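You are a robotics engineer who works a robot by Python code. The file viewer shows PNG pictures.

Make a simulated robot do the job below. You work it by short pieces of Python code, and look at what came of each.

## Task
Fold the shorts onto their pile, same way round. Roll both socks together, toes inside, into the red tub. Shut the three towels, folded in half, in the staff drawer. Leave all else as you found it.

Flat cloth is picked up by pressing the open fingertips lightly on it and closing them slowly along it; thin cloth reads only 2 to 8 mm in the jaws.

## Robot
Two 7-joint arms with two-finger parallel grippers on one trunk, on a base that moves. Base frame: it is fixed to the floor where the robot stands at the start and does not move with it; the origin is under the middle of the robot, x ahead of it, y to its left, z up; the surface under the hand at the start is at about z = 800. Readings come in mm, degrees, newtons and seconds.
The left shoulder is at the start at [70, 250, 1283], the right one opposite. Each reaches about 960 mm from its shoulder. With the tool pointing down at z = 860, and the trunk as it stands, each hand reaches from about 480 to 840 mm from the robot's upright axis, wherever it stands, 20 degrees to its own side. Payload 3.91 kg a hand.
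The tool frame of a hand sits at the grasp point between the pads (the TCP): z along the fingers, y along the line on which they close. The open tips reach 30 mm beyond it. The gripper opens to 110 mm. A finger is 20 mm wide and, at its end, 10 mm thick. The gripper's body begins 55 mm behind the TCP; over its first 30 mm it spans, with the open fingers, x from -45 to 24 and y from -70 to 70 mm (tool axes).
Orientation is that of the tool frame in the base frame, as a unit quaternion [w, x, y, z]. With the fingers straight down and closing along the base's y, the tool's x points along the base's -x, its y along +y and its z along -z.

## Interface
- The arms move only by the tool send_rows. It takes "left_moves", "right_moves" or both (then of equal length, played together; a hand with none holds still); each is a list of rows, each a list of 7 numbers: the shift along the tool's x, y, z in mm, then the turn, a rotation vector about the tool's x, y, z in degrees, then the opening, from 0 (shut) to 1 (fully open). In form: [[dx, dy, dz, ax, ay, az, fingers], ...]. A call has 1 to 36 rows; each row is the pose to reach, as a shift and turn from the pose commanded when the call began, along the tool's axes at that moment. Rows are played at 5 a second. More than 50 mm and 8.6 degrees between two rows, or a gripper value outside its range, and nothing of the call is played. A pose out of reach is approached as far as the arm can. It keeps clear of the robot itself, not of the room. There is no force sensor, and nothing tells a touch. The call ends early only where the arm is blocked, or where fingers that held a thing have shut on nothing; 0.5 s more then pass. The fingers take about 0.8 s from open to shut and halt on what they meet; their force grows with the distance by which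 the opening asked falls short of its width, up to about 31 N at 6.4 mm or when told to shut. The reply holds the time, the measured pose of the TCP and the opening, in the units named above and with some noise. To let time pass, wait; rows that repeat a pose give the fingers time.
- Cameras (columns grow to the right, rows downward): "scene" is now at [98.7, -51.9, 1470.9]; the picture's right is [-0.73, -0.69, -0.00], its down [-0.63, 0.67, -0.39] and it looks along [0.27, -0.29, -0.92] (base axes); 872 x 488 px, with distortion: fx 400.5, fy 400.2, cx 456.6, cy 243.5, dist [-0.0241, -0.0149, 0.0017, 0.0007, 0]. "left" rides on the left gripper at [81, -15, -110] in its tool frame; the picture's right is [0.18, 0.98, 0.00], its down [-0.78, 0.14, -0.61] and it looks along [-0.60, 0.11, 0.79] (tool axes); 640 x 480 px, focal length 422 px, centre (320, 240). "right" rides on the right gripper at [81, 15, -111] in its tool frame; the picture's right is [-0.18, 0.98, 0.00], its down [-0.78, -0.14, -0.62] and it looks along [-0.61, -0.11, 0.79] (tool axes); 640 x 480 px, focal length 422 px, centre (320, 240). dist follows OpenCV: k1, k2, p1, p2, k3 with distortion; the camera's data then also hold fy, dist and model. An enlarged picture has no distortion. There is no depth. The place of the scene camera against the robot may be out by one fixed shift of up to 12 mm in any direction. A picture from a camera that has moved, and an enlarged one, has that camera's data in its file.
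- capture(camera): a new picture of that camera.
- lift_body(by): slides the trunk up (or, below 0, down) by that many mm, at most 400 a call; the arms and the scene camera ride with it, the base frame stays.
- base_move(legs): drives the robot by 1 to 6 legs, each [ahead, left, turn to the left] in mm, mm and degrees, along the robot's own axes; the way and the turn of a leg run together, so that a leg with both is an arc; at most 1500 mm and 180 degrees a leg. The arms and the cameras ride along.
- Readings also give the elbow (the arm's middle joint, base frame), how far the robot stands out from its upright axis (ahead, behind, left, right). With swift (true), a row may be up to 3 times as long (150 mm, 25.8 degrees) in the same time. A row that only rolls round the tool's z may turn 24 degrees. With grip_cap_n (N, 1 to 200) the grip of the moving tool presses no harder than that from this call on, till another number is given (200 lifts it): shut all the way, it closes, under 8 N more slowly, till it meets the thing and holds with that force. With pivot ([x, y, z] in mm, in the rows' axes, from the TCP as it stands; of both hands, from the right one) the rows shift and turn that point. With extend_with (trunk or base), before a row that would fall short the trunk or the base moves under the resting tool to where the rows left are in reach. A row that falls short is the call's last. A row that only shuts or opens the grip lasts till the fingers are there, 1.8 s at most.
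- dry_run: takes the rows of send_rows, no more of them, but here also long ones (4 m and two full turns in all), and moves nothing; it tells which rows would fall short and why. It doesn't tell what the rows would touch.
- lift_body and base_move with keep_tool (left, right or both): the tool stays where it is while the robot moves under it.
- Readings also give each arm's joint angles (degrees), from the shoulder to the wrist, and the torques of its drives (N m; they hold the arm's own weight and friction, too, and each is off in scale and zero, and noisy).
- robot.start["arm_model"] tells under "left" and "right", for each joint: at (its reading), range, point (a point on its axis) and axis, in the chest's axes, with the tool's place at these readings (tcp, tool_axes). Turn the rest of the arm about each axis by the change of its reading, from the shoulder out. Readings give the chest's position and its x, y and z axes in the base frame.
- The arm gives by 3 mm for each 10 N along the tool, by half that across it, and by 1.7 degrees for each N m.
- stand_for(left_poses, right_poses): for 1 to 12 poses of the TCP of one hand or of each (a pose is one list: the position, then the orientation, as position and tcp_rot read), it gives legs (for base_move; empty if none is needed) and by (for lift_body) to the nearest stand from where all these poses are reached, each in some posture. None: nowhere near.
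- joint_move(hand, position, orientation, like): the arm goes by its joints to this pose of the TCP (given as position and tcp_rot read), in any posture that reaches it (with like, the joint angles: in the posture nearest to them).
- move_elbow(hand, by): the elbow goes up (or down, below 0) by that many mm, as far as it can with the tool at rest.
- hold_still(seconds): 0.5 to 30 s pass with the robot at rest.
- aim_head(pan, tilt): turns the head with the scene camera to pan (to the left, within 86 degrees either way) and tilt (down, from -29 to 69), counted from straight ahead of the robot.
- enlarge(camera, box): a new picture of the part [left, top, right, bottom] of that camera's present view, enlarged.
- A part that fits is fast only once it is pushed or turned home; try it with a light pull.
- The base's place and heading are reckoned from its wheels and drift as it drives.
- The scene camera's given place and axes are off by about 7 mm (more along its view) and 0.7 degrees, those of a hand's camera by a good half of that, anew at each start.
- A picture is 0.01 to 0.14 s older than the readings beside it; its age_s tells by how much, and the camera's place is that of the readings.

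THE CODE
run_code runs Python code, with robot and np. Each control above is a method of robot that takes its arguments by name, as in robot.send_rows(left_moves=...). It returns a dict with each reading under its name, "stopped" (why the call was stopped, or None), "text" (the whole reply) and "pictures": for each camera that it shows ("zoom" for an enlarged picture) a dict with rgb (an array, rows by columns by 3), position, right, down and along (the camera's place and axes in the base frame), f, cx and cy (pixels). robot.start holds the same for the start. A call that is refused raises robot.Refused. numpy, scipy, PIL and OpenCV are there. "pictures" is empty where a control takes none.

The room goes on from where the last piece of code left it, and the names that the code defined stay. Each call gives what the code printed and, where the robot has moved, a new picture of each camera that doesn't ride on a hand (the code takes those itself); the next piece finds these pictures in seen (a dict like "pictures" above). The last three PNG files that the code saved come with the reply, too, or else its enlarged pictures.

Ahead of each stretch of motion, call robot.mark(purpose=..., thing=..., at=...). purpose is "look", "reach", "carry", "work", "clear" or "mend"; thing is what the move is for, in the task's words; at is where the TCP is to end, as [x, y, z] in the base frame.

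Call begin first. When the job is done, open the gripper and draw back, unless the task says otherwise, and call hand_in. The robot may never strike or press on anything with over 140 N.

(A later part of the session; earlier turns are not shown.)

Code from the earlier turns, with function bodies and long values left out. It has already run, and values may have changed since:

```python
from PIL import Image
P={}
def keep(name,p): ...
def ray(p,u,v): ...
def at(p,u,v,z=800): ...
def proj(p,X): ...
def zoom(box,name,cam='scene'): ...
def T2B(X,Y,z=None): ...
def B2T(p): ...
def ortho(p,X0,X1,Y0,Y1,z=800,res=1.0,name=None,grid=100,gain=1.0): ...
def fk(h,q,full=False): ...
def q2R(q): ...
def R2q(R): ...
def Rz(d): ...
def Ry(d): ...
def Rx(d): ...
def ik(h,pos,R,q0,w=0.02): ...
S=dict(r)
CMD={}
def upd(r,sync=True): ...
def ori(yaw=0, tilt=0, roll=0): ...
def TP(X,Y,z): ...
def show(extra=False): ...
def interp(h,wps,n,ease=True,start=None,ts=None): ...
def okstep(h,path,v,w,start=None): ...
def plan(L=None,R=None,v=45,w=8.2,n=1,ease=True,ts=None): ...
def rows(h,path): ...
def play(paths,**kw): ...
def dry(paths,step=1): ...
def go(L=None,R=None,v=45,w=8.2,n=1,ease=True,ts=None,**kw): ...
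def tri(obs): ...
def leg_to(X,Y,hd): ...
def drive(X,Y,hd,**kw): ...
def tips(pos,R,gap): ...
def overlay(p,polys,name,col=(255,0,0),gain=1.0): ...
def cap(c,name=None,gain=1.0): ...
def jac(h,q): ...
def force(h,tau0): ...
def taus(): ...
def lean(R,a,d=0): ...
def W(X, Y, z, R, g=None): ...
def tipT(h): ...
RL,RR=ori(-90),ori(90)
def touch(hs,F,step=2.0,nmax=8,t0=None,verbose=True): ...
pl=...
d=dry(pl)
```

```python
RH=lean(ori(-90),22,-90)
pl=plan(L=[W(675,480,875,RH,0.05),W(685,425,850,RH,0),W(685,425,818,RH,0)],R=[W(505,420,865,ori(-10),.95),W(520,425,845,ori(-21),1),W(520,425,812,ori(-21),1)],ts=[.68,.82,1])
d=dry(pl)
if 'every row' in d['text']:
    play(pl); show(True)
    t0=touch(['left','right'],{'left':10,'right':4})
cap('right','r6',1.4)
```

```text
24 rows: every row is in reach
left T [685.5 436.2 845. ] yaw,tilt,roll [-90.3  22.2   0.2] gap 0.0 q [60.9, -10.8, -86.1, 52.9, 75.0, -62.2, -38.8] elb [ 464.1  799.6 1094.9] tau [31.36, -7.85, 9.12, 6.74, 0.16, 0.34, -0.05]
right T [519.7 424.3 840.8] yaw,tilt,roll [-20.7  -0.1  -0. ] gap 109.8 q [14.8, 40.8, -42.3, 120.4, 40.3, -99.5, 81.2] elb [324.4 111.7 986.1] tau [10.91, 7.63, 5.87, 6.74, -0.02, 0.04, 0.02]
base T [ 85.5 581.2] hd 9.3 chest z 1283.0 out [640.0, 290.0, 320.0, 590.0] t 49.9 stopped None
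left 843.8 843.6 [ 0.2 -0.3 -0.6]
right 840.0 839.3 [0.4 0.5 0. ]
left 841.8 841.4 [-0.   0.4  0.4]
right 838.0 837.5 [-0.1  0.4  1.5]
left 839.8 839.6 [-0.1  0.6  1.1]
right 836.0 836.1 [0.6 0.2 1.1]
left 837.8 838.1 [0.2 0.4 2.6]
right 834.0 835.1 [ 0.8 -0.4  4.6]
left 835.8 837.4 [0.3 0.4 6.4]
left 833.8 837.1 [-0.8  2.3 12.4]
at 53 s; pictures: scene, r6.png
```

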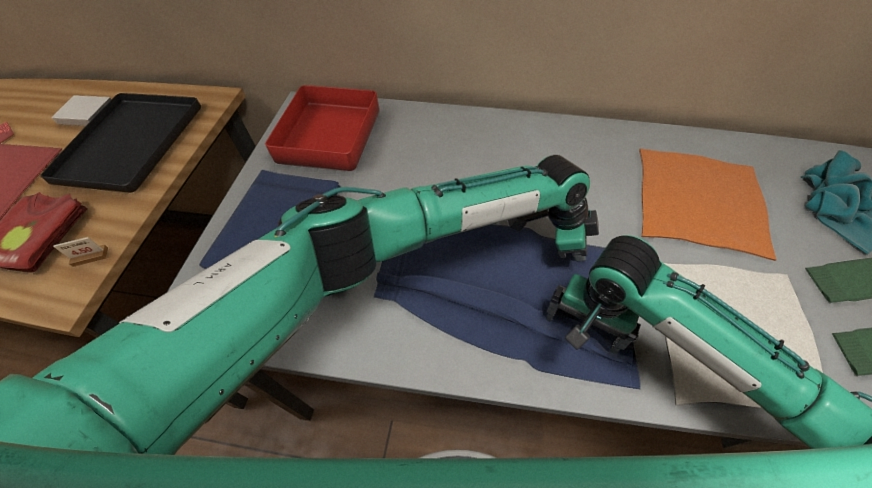

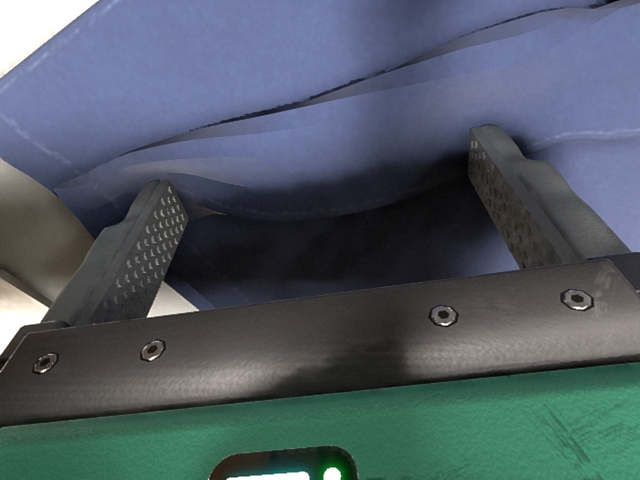

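```python
d=T2B(-0.966,0.26,0)
pl=plan(R=[(CMD['right'][0]+50*d,None,None)],v=10,ease=False); dry(pl); play(pl)
print(force('right',t0['right']),S['right_position'][2],CMD['right'][0][2])
cap('right','r6',1.4); zoom([480,250,680,420],'z1')
```

```text
6 rows: every row is in reach
[ 3.3 -1.2  3.4] 834.4 834.0
at 55 s; pictures: scene, r6.png, z1.png
```

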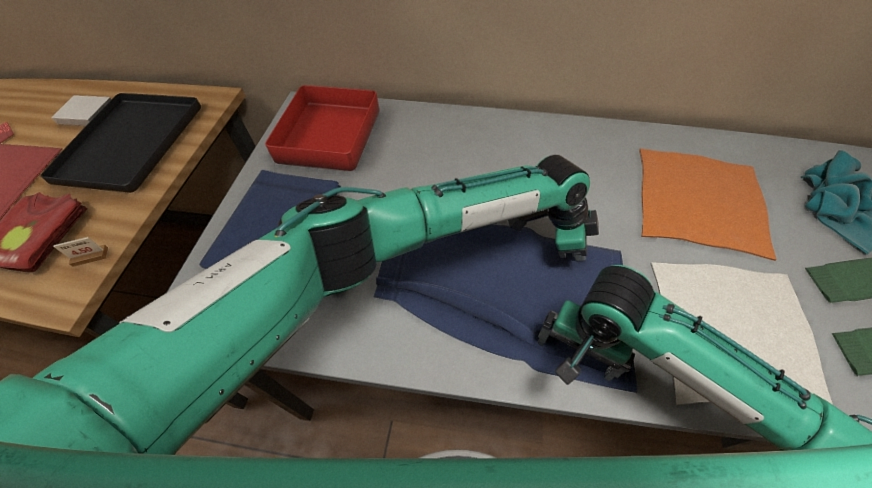

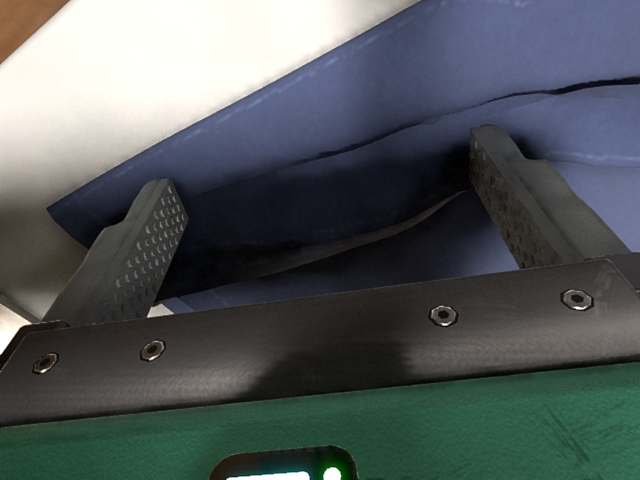

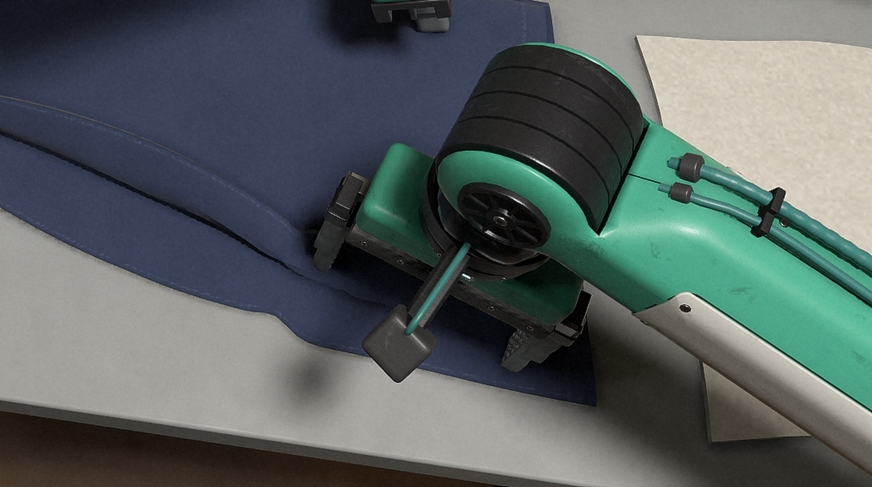

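```python
p0=CMD['right'][0]
pl=plan(R=[(p0+42*d+[0,0,-.5],None,None),(p0+56*d+[0,0,6],None,None),(p0+62*d+[0,0,40],None,None)],v=12,ease=False); dd=dry(pl)
if 'every row' in dd['text']: play(pl)
show()
cap('right','r6',1.4); zoom([360,220,680,420],'z1')
```

```text
10 rows: every row is in reach
left T [685.4 436.1 837.1] yaw,tilt,roll [-90.5  22.2   0.3] gap 0.0 q [60.3, -11.3, -86.1, 51.4, 74.8, -61.6, -39.8] elb [ 461.3  795.4 1091. ] tau 
right T [411.3 453.3 873.1] yaw,tilt,roll [-20.7   0.    0.3] gap 109.8 q [8.1, 39.1, -47.1, 136.1, 33.5, -107.4, 92.7] elb [287.6 116.2 967.9] tau 
base T [ 85.5 581.2] hd 9.3 chest z 1282.4 out [640.0, 290.0, 320.0, 580.0] t 57.3 stopped None
at 57 s; pictures: scene, r6.png, z1.png
```

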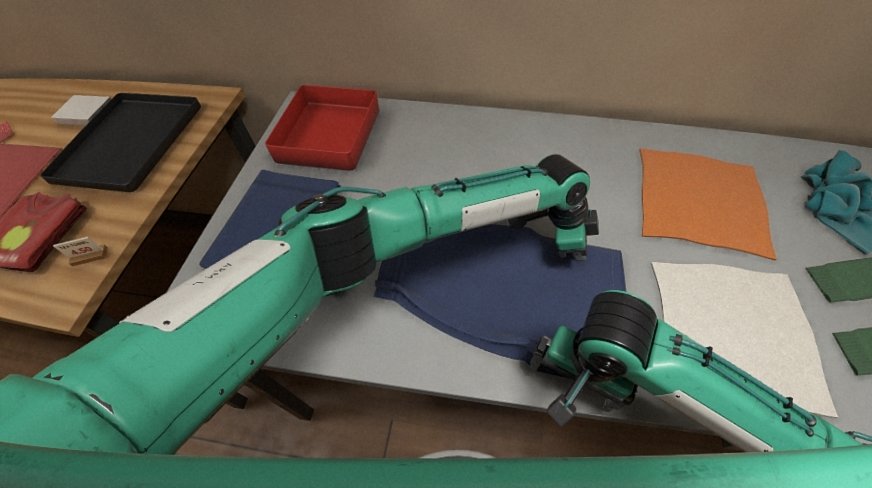

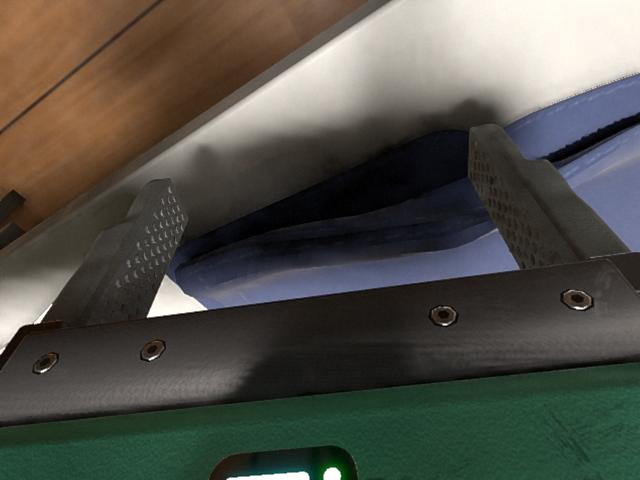

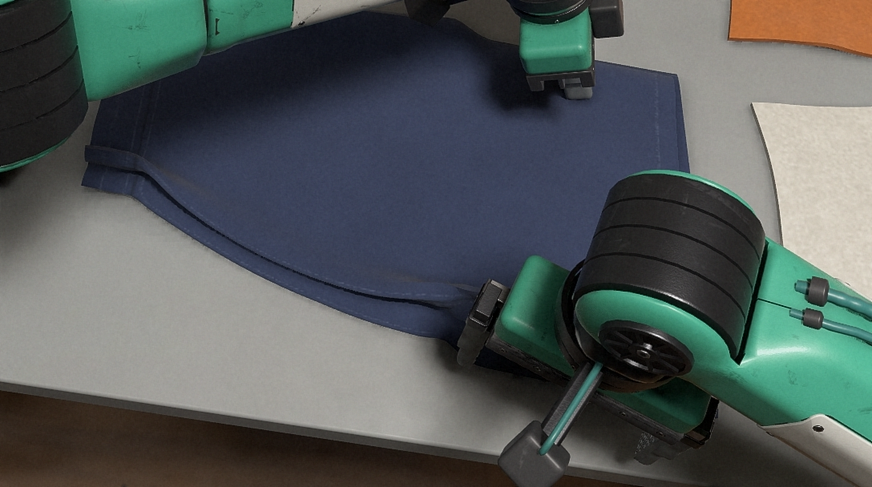

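```python
robot.mark(purpose="reach", thing="shorts", at=list(TP(598,800,900)))
pl=plan(L=[W(685,440,860,lean(ori(-95),18,-90),0.05),W(640,720,910,ori(-168,12),0.46)],R=[W(420,450,870,ori(-15),.9),W(490,520,900,ori(10,12),.46)],ts=[.2,1])
dd=dry(pl)
if 'every row' in dd['text']:
    play(pl); drive(130,700,0); show()
    zoom([330,200,700,440],'z1')
```

```text
15 rows: every row is in reach
left T [706.7 748.7 939.5] yaw,tilt,roll [-177.2   11.8    0.1] gap 51.1 q [73.5, 20.9, -89.1, 84.3, 85.8, -88.2, -113.7] elb [ 564.7 1073.4 1175.1] tau 
right T [514.6 574.4 928.2] yaw,tilt,roll [ 0.9 12.1 -0. ] gap 50.4 q [32.4, 35.6, -62.4, 133.4, 35.6, -106.6, 73.8] elb [ 387.   231.6 1004. ] tau 
base T [127.1 702.1] hd 0.0 chest z 1282.3 out [700.0, 290.0, 440.0, 550.0] t 62.7 stopped None
at 63 s; pictures: scene, z1.png
```

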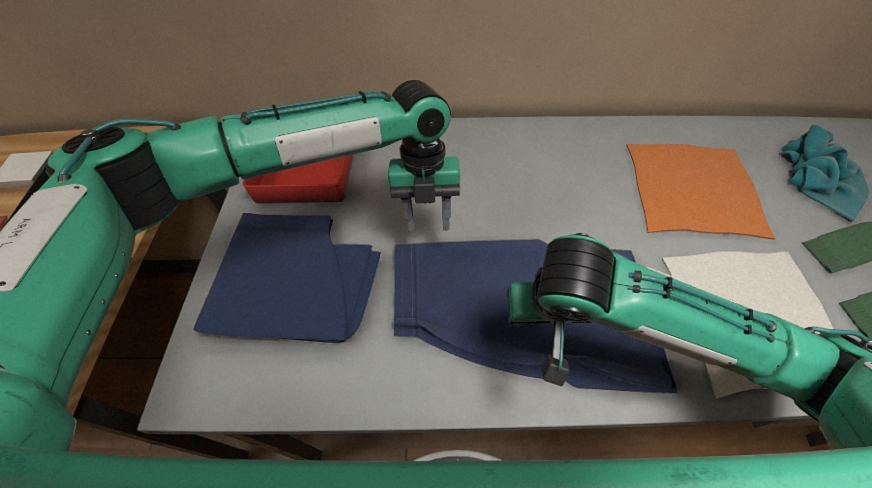

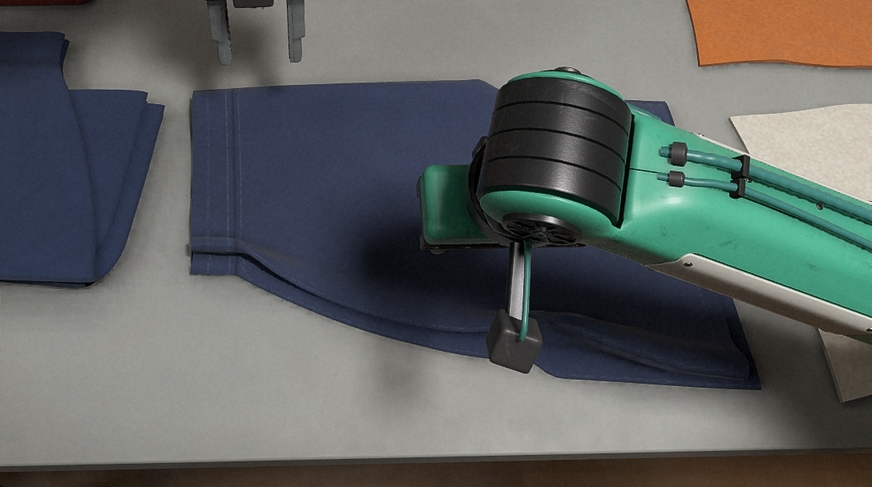

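```python
P['s8']=seen['scene']
ortho(P['z1'],380,800,280,860,z=809,res=.6,name='o1',grid=50,gain=1.6)
z=zoom([545,325,695,410],'z2'); Image.fromarray(np.clip(z['rgb']*2.2,0,255).astype(np.uint8)).save('z2.png')
cap('right','r6',1.3)
```

```text
at 63 s; pictures: o1.png, z2.png, r6.png
```

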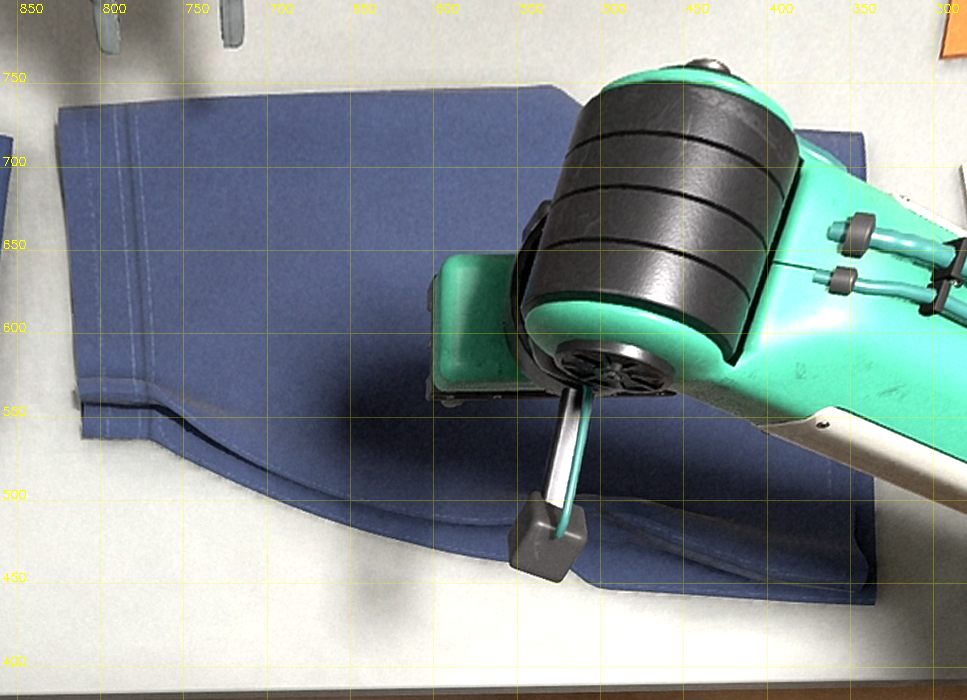

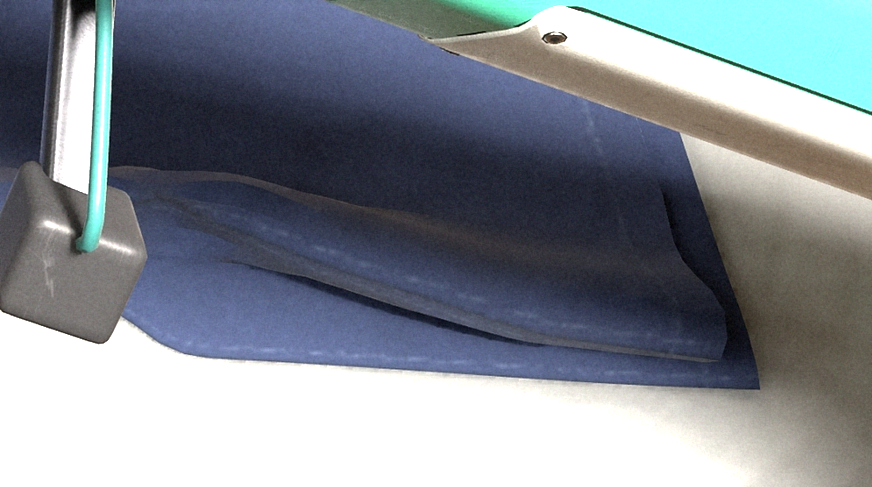

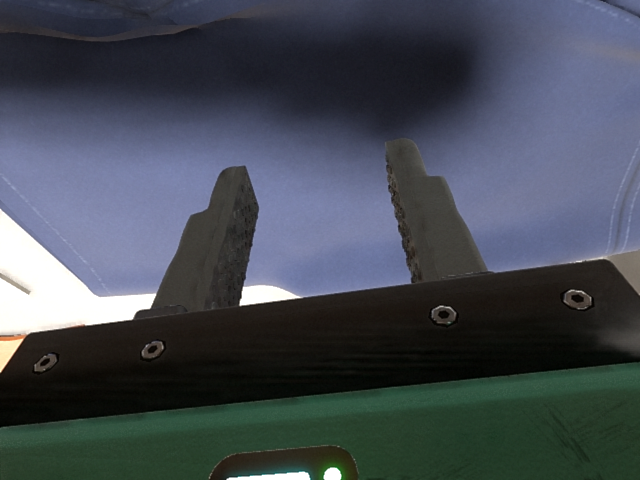

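```python
RL2,RR2=ori(-177,14),ori(3,14)
pl=plan(L=[W(712,790,860,RL2,.46),W(711,792,832,RL2,.46)],R=[W(572,760,865,RR2,.46),W(582,784,830,RR2,.46)],ts=[.75,1],v=40)
dd=dry(pl)
if 'every row' in dd['text']:
    play(pl); show()
    cap('left','l3');cap('right','r3')
    for h,k in(('left','l3'),('right','r3')):
        pos=np.array(S[h+'_position']);R=q2R(S[h+'_tcp_rot']);g=S[h+'_finger_gap']
        overlay(P[k],tips(pos,R,g)+tips(pos-[0,0,24],R,g),k,gain=1.4)
```

```text
9 rows: every row is in reach
left T [719.2 792.2 860.7] yaw,tilt,roll [-177.1   14.    -0.1] gap 51.1 q [67.7, 22.4, -90.6, 76.9, 83.5, -84.0, -122.2] elb [ 548.4 1083.1 1139.1] tau 
right T [575.2 782.7 859.8] yaw,tilt,roll [ 3.  13.9  0.2] gap 50.4 q [40.2, 7.0, -75.5, 101.1, 27.6, -99.3, 76.2] elb [460.5 420.4 980. ] tau 
base T [127.1 701.9] hd 0.0 chest z 1281.8 out [720.0, 290.0, 460.0, 350.0] t 65.6 stopped None
at 66 s; pictures: scene, l3.png, r3.png
```

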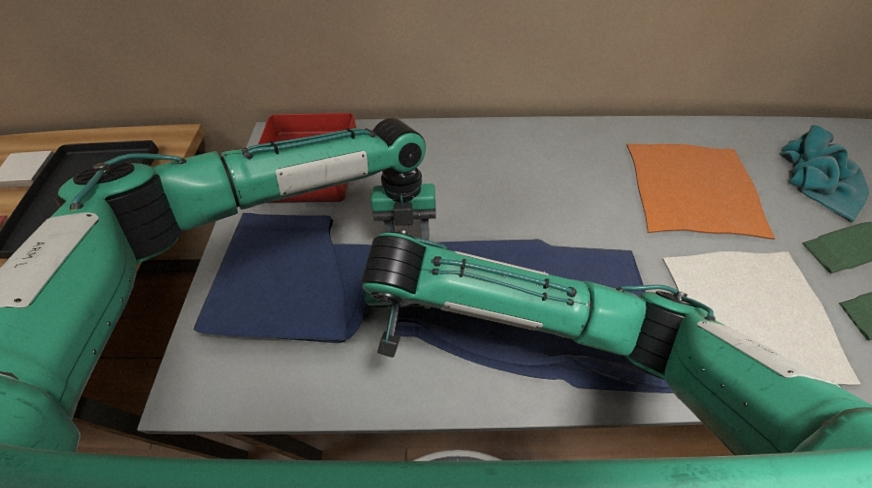

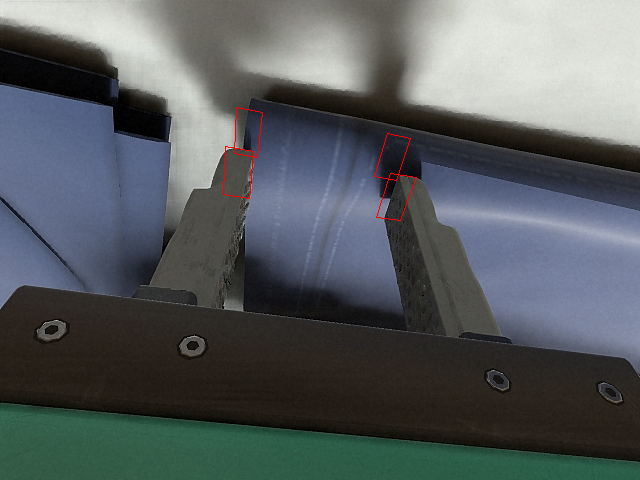

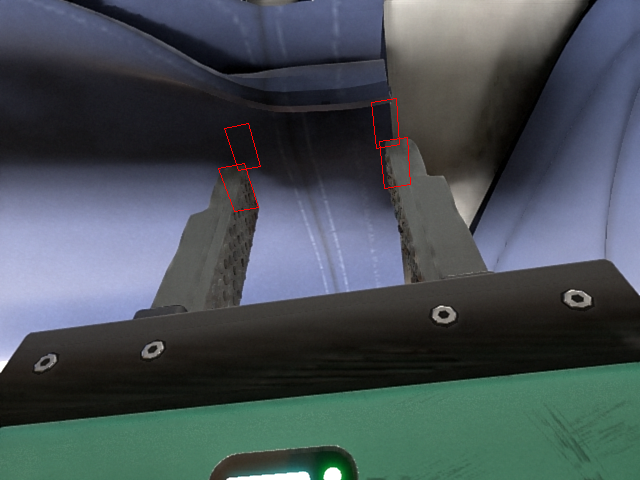

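```python
go(L=[W(709,785,815,RL2)],R=[W(585,778,810,RR2)],v=12)
t0=touch(['left','right'],{'left':5,'right':5},step=2.5)
robot.mark(purpose="work", thing="shorts", at=list(TP(716,765,838)))
dy=T2B(0,-20,0)
go(L=[(CMD['left'][0]+dy,None,0)],R=[(CMD['right'][0]+dy,None,0)],n=9,ease=False)
show()
cap('left','l5',1.6);cap('right','r5',1.6)
```

```text
left 841.6 841.8 [ 0.2 -0.3  1.1]
right 836.6 837.2 [0.4 0.3 0.7]
left 839.1 840.0 [0.4 0.  2.4]
right 834.1 835.9 [ 0.8 -0.6  2.7]
left 836.6 839.1 [ 0.4 -0.1  6.2]
right 831.6 834.7 [1.6 0.2 7. ]
left T [716.8 765.5 839.3] yaw,tilt,roll [-176.9   14.     0. ] gap 10.8 q [66.4, 18.5, -91.6, 73.1, 82.9, -82.2, -121.7] elb [ 552.7 1057.1 1127. ] tau 
right T [577.9 757.8 835.1] yaw,tilt,roll [ 3.1 14.   0.1] gap 10.4 q [39.0, 10.7, -76.3, 101.4, 26.9, -95.5, 75.1] elb [451.6 394.6 977.3] tau 
base T [127.1 701.9] hd 0.0 chest z 1282.3 out [720.0, 290.0, 430.0, 370.0] t 70.7 stopped None
at 71 s; pictures: scene, l5.png, r5.png
```

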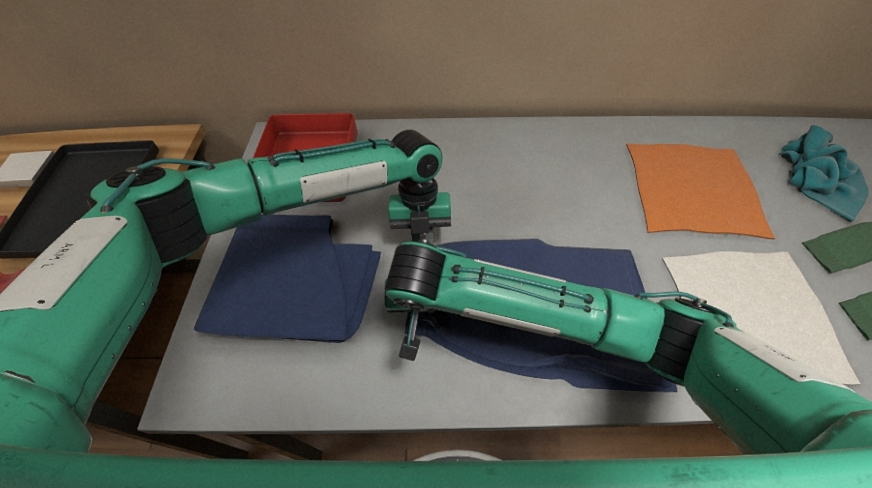

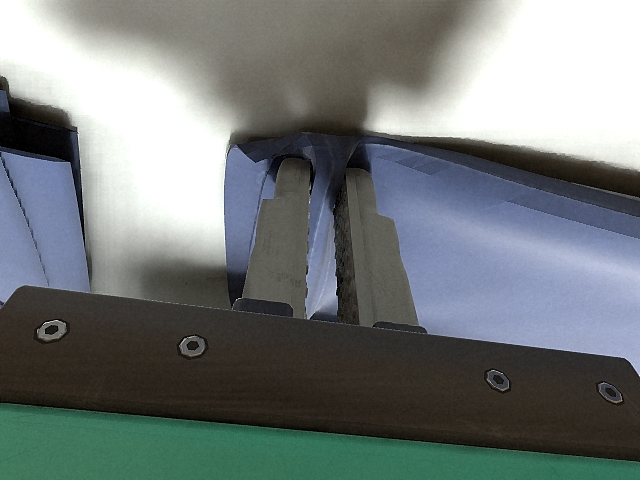

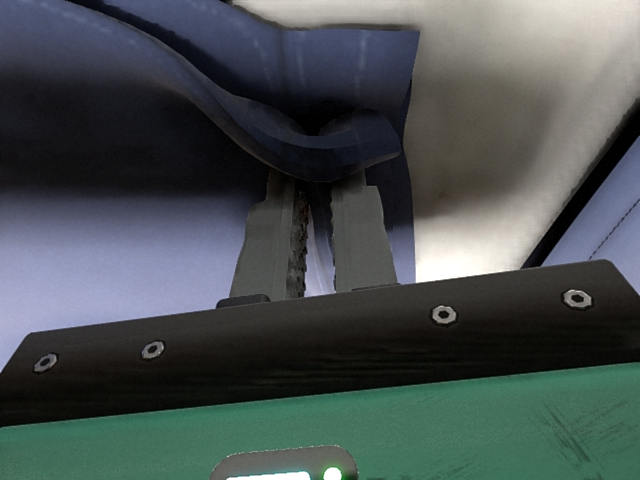

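```python
print('before',[B2T(at(P['r3'],*uv,802)) for uv in[(384,2),(385,60),(405,250)]])
print('after',[B2T(at(P['r5'],*uv,802)) for uv in[(418,31),(410,90),(414,250),(290,30)]])
print('left',[B2T(at(P['l5'],*uv,808)) for uv in[(230,147),(226,250),(640,200)]])
for c,n in(('right','z1'),('left','z2')):
    z=zoom([190,20,470,300] if c=='right' else [190,100,470,330],n,c); Image.fromarray((255*(z['rgb']/255.)**.45).astype(np.uint8)).save(n+'.png')
```

```text
before [array([535.2, 813.3, 802. ]), array([555.8, 813.7, 802. ]), array([678.2, 826.2, 802. ])]
after [array([536.7, 794.7, 802. ]), array([556. , 793.4, 802. ]), array([647.2, 800.3, 802. ]), array([531.1, 757.9, 802. ])]
left [array([717.9, 799.2, 808. ]), array([655.7, 797.3, 808. ]), array([733.4, 643.1, 808. ])]
at 71 s; pictures: z1.png, z2.png
```

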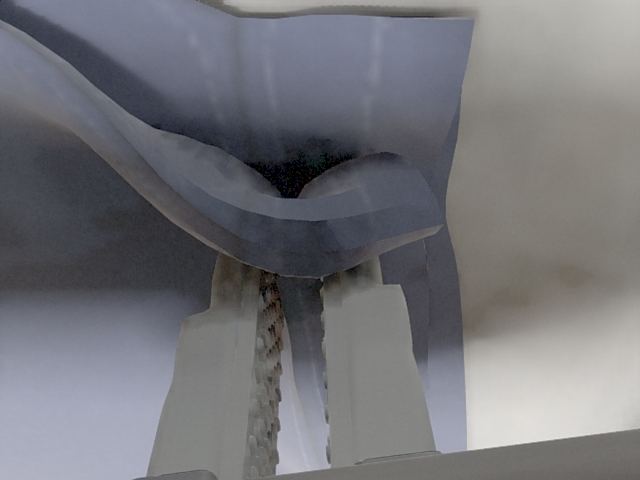

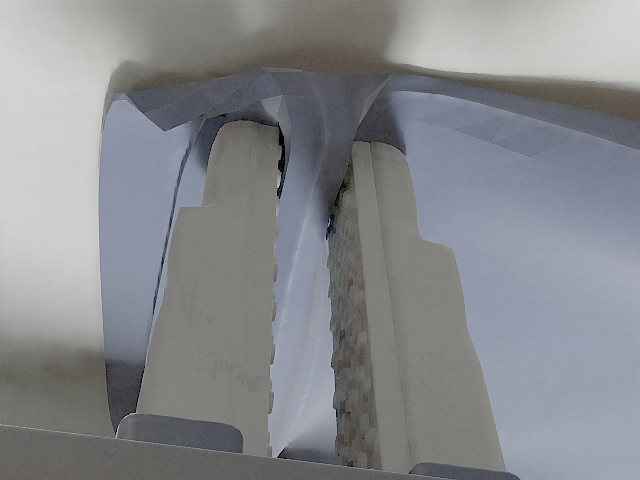

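```python
robot.mark(purpose="mend", thing="shorts", at=list(TP(555,755,834)))
RR3=lean(ori(90),4)
pl=plan(R=[W(585,760,812,RR2,.25),W(580,760,850,RR2,.45),W(565,757,858,ori(45,7),.62),W(557,755,838,RR3,.62)],ts=[.12,.28,.62,1])
dd=dry(pl)
if 'every row' in dd['text']:
    play(pl); show()
    cap('right','r3')
    h='right';pos=np.array(S[h+'_position']);R=q2R(S[h+'_tcp_rot']);g=S[h+'_finger_gap']
    overlay(P['r3'],tips(pos-[0,0,37],R,g),'r3',gain=1.8)
    cap('left','l5',1.6)
```

```text
20 rows: every row is in reach
left T [717.1 765.2 839.3] yaw,tilt,roll [-176.8   14.     0.1] gap 10.8 q [66.4, 18.5, -91.6, 73.2, 82.8, -82.1, -121.7] elb [ 552.2 1058.  1128.2] tau 
right T [555.5 754.4 868.9] yaw,tilt,roll [89.9 -0.  -3.9] gap 68.0 q [55.9, 12.3, -89.0, 103.7, 52.0, -91.6, 0.6] elb [ 526.1  383.6 1061. ] tau 
base T [127.1 701.9] hd 0.0 chest z 1282.6 out [720.0, 290.0, 430.0, 370.0] t 74.9 stopped None
at 75 s; pictures: scene, r3.png, l5.png
```

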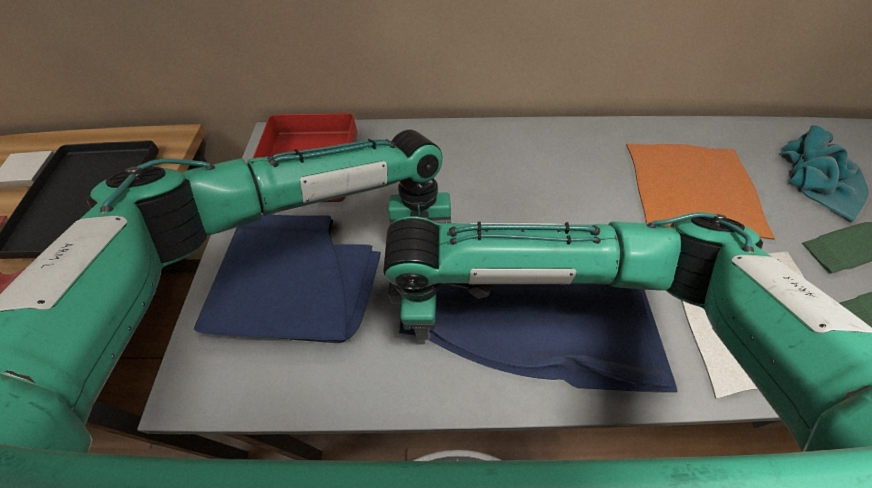

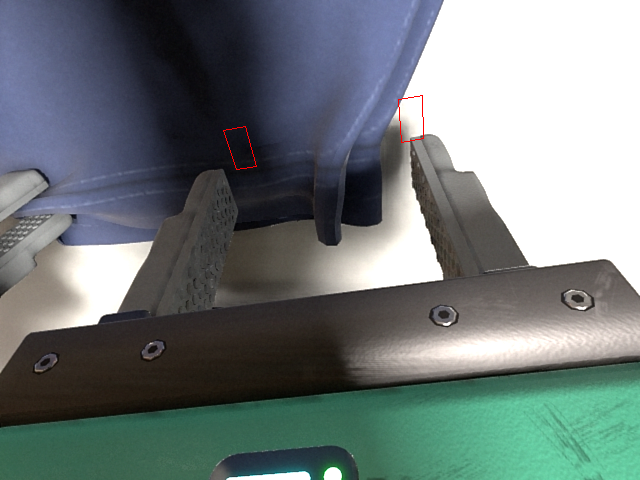

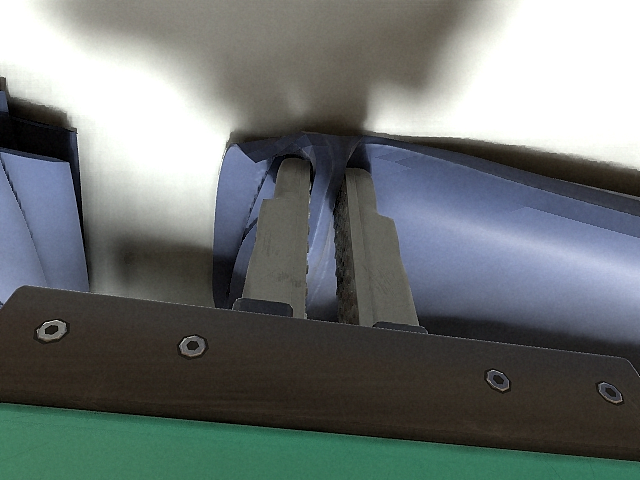

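```python
print([B2T(at(P['r3'],*uv,803)) for uv in[(381,222),(383,140),(250,225),(250,150)]],B2T(at(P['r3'],328,243,815)))
go(R=[W(556,776,822,RR3),W(556,777,807,RR3)],v=14)
t0=touch(['right'],{'right':8},step=2.5)
cap('right','r4',1.6)
dx=T2B(27,0,0)
go(R=[(CMD['right'][0]+dx,None,0)],n=11,ease=False)
show(); print(force('right',t0['right']))
cap('right','r5',1.6)
z=zoom([190,60,470,300],'z1','right'); Image.fromarray((255*(z['rgb']/255.)**.5).astype(np.uint8)).save('z1.png')
```

```text
[array([536.5, 806.2, 803. ]), array([531.7, 760.7, 803. ]), array([604.9, 799. , 803. ]), array([592.7, 756.5, 803. ])] [563.7 806.8 815. ]
right 834.4 835.3 [ 0.2 -0.  -0.2]
right 831.9 832.8 [0.3 0.1 1.1]
right 829.4 832.0 [ 0.8 -0.1  5.3]
right 826.9 831.4 [1.2 0.3 7.9]
right 824.4 831.3 [-0.3 -1.6 16.6]
left T [715.7 764.7 839.1] yaw,tilt,roll [-176.9   14.     0. ] gap 10.8 q [66.3, 18.4, -91.6, 72.9, 82.9, -82.1, -121.8] elb [ 552.5 1056.9 1127. ] tau 
right T [580.5 776.8 834. ] yaw,tilt,roll [90.   0.2 -4.5] gap 7.6 q [55.1, 8.7, -90.4, 94.3, 50.5, -86.7, -3.3] elb [ 525.2  409.1 1054.1] tau 
base T [127.  701.9] hd 0.0 chest z 1282.4 out [720.0, 290.0, 430.0, 350.0] t 81.4 stopped None
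[-2.2 -2.3 19.7]
at 81 s; pictures: scene, r4.png, r5.png, z1.png
```

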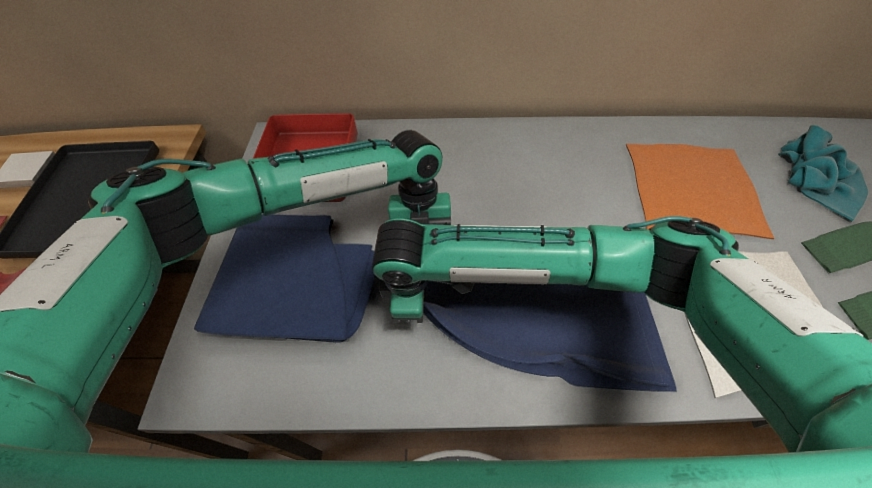

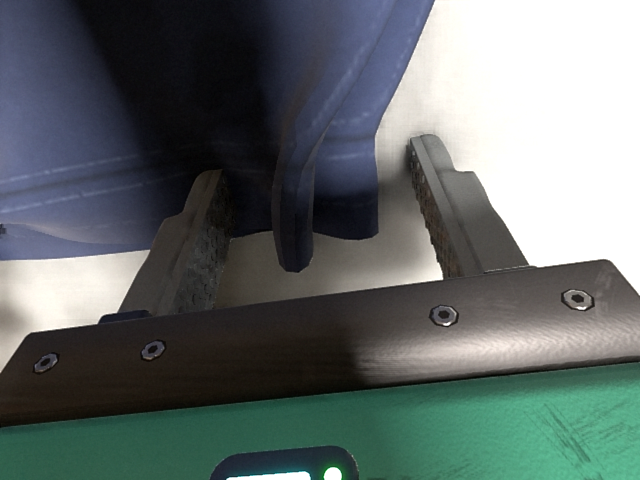

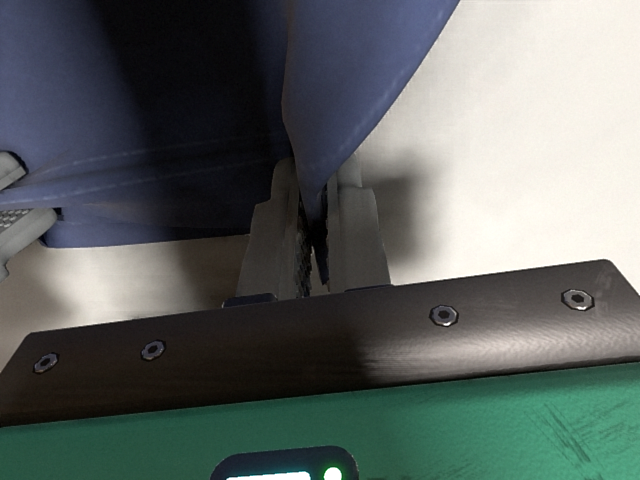

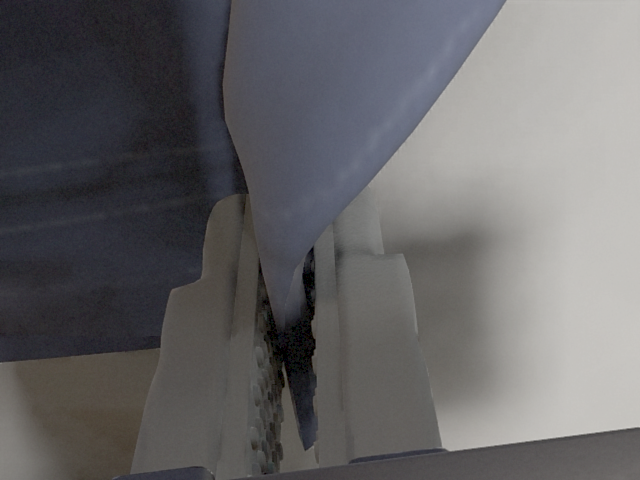

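```python
robot.mark(purpose="work", thing="shorts", at=list(TP(583,308,850)))
pl=plan(L=[W(710,752,850,RL2),W(712,690,925,RL2)],R=[W(581,762,848,lean(ori(90,5),6)),W(580,688,935,lean(ori(90,22),10))],v=25,ts=[.33,1])
dd=dry(pl)
if 'every row' in dd['text']:
    play(pl); show(); cap('right','r5',1.6); cap('left','l5',1.6)
```

```text
9 rows: every row is in reach
left T [717.2 688.  953.4] yaw,tilt,roll [-177.    14.4   -0. ] gap 10.8 q [74.1, 12.0, -87.5, 75.5, 88.2, -90.9, -113.6] elb [ 580.3 1014.  1176. ] tau 
right T [576.9 674.5 963.1] yaw,tilt,roll [ 93.9  21.7 -11.1] gap 7.2 q [56.5, 34.4, -78.5, 123.3, 54.6, -74.6, -7.1] elb [ 485.1  239.7 1097.9] tau 
base T [127.1 701.9] hd 0.0 chest z 1283.0 out [720.0, 290.0, 380.0, 540.0] t 83.6 stopped None
at 84 s; pictures: scene, r5.png, l5.png
```

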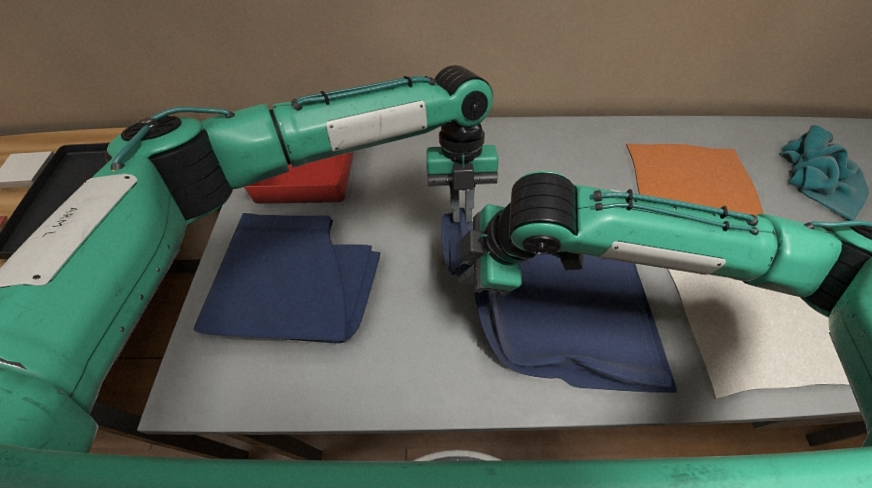

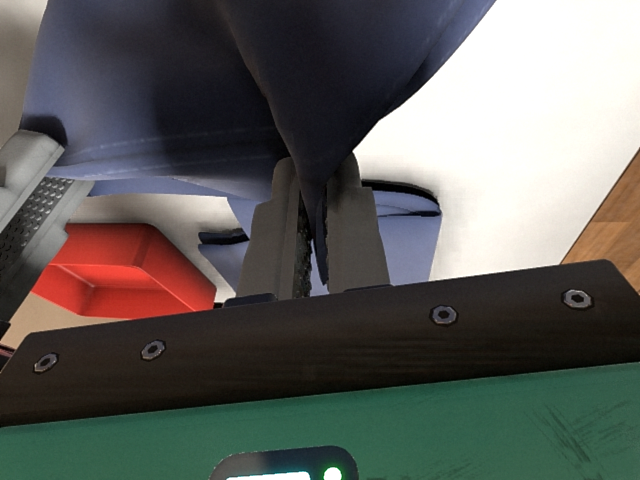

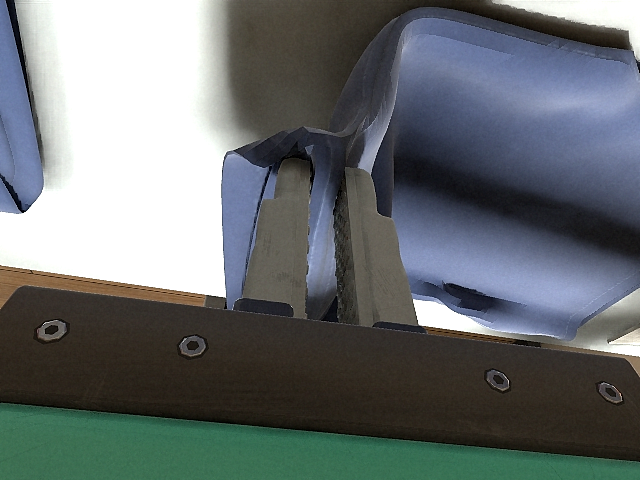

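```python
drive(127,402,0); show(); print(tipT('left'),tipT('right'))
cap('right','r5',1.6); cap('left','l5',1.6); zoom([200,180,560,400],'z1')
```

```text
left T [717.4 384.7 953.2] yaw,tilt,roll [-177.    14.4   -0. ] gap 10.8 q [74.1, 12.0, -87.5, 75.5, 88.2, -90.9, -113.6] elb [ 579.9  710.2 1176.1] tau 
right T [576.9 371.4 962.8] yaw,tilt,roll [ 93.9  21.7 -11.1] gap 7.2 q [56.5, 34.4, -78.6, 123.3, 54.6, -74.6, -7.1] elb [ 485.4  -62.5 1097.9] tau 
base T [128.9 398.4] hd -0.5 chest z 1282.9 out [720.0, 290.0, 380.0, 540.0] t 86.3 stopped None
[709.9 384.3 924.1] [581.9 382.6 935.4]
at 86 s; pictures: scene, r5.png, l5.png, z1.png
```

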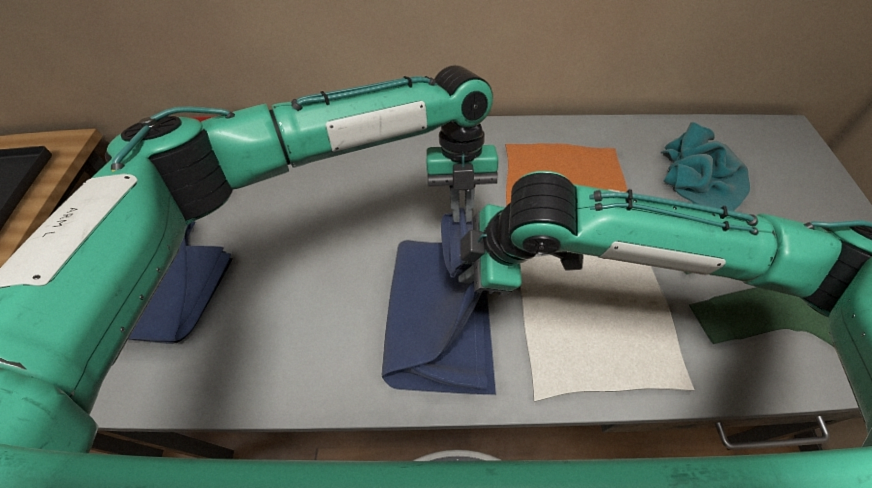

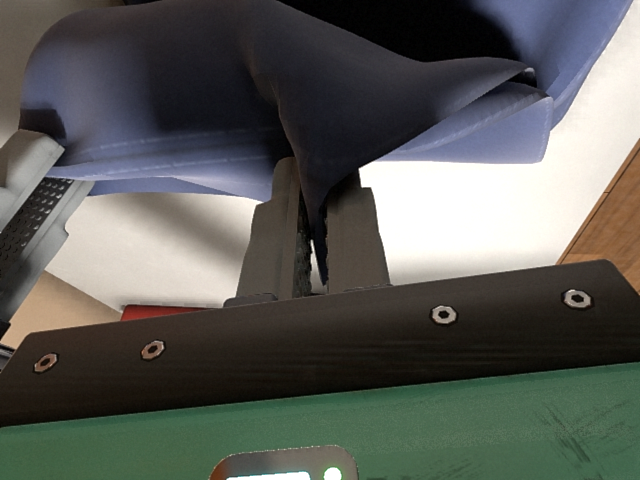

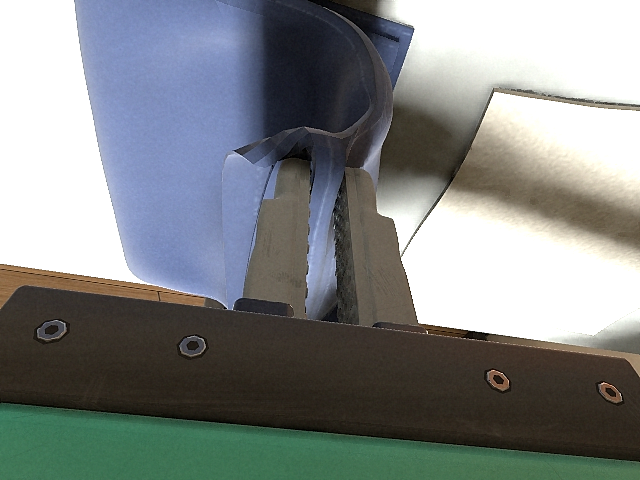

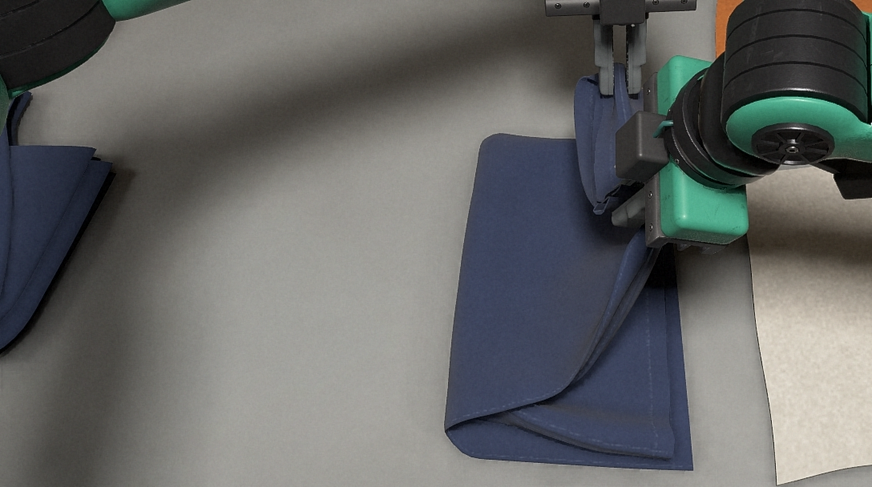

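```python
print([B2T(at(P['z1'],*uv,812)) for uv in[(481,145),(447,432),(692,469)]])
RL4=lean(ori(-177,14),12,90); RR4=lean(ori(90,35),12)
pl=plan(L=[W(712,345,870,RL4),W(713,328,828,RL4)],R=[W(579,332,872,RR4),W(577,312,824,RR4)],v=22,ts=[.58,1])
dd=dry(pl)
if 'every row' in dd['text']:
    play(pl); show(); cap('right','r5',1.6); cap('left','l5',1.6); zoom([330,190,600,410],'z1')
```

```text
[array([731.8, 513.7, 812. ]), array([465.6, 518.4, 812. ]), array([437.8, 332.6, 812. ])]
9 rows: every row is in reach
left T [717.3 322.  855.4] yaw,tilt,roll [-173.8   13.8  -12.3] gap 10.8 q [68.6, -5.7, -94.5, 51.5, 81.5, -92.0, -116.0] elb [ 567.5  587.4 1137.8] tau 
right T [574.5 295.9 850.3] yaw,tilt,roll [ 98.7  34.2 -15.5] gap 7.2 q [42.0, 49.1, -79.7, 116.5, 53.9, -43.2, -27.8] elb [ 386.6 -142.6 1079.9] tau 
base T [128.9 398.6] hd -0.5 chest z 1282.8 out [720.0, 290.0, 310.0, 620.0] t 88.6 stopped None
at 89 s; pictures: scene, r5.png, l5.png, z1.png
```

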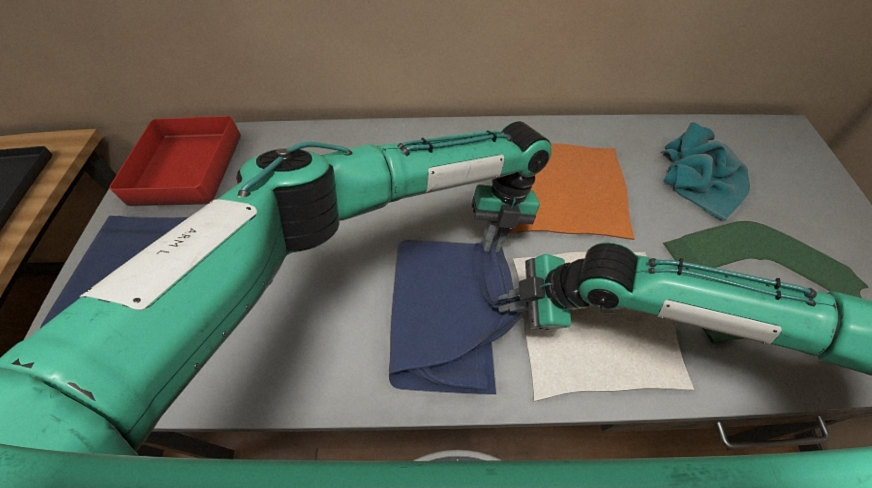

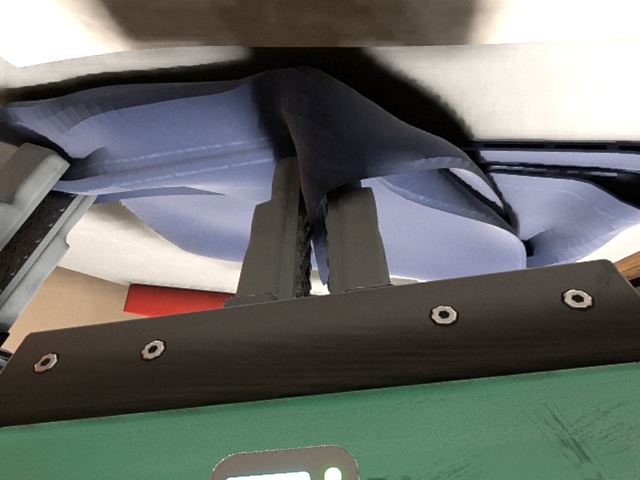

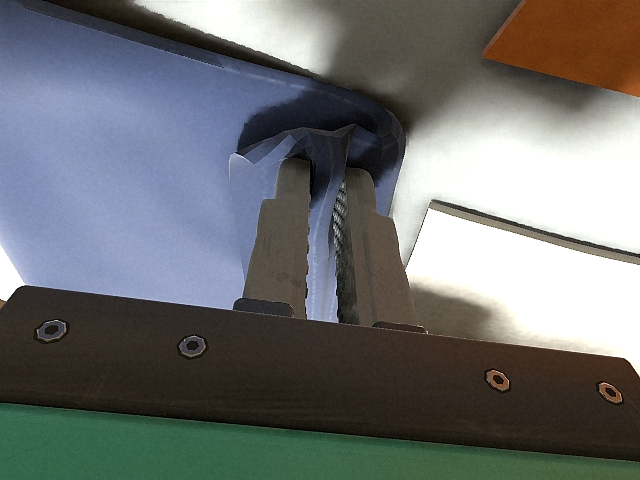

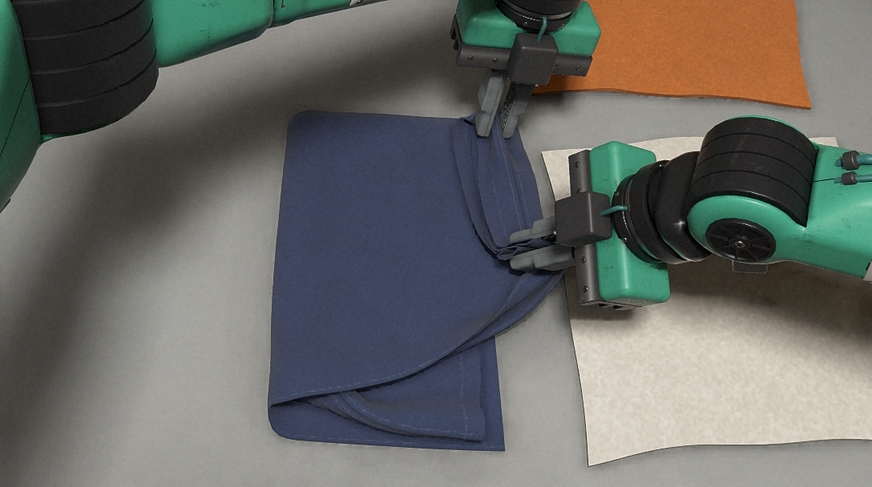

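```python
robot.mark(purpose="clear", thing="shorts", at=list(TP(560,300,930)))
RL5=lean(ori(-180,6),7,-90); RR5=lean(ori(0,6),7,-90)
pl=plan(L=[W(713,328,830,RL4,.3),W(712,325,880,ori(-177,12),.4),W(705,400,900,RL5,.6)],R=[W(577,310,826,RR4,.3),W(570,290,880,lean(ori(85,28),10),.4),W(500,400,900,RR5,.6)],ts=[.15,.35,1])
dd=dry(pl)
if 'every row' in dd['text']:
    play(pl)
    robot.mark(purpose="reach", thing="shorts", at=list(TP(700,500,840)))
    drive(110,505,0); show(); cap('right','r5',1.4); cap('left','l5',1.4); zoom([380,190,650,410],'z1')
```

```text
22 rows: every row is in reach
left T [687.8 515.7 929.4] yaw,tilt,roll [179.7   6.2   7. ] gap 64.4 q [71.6, 19.2, -88.4, 85.7, 81.3, -80.4, -114.3] elb [ 541.7  868.7 1162. ] tau 
right T [476.6 514.1 929.7] yaw,tilt,roll [ 1.2  6.  -7.3] gap 65.2 q [49.9, 14.0, -81.7, 119.2, 48.1, -113.2, 94.8] elb [ 482.9  179.5 1032. ] tau 
base T [110.4 502.3] hd 0.4 chest z 1282.2 out [700.0, 290.0, 430.0, 400.0] t 96.3 stopped None
at 96 s; pictures: scene, r5.png, l5.png, z1.png
```

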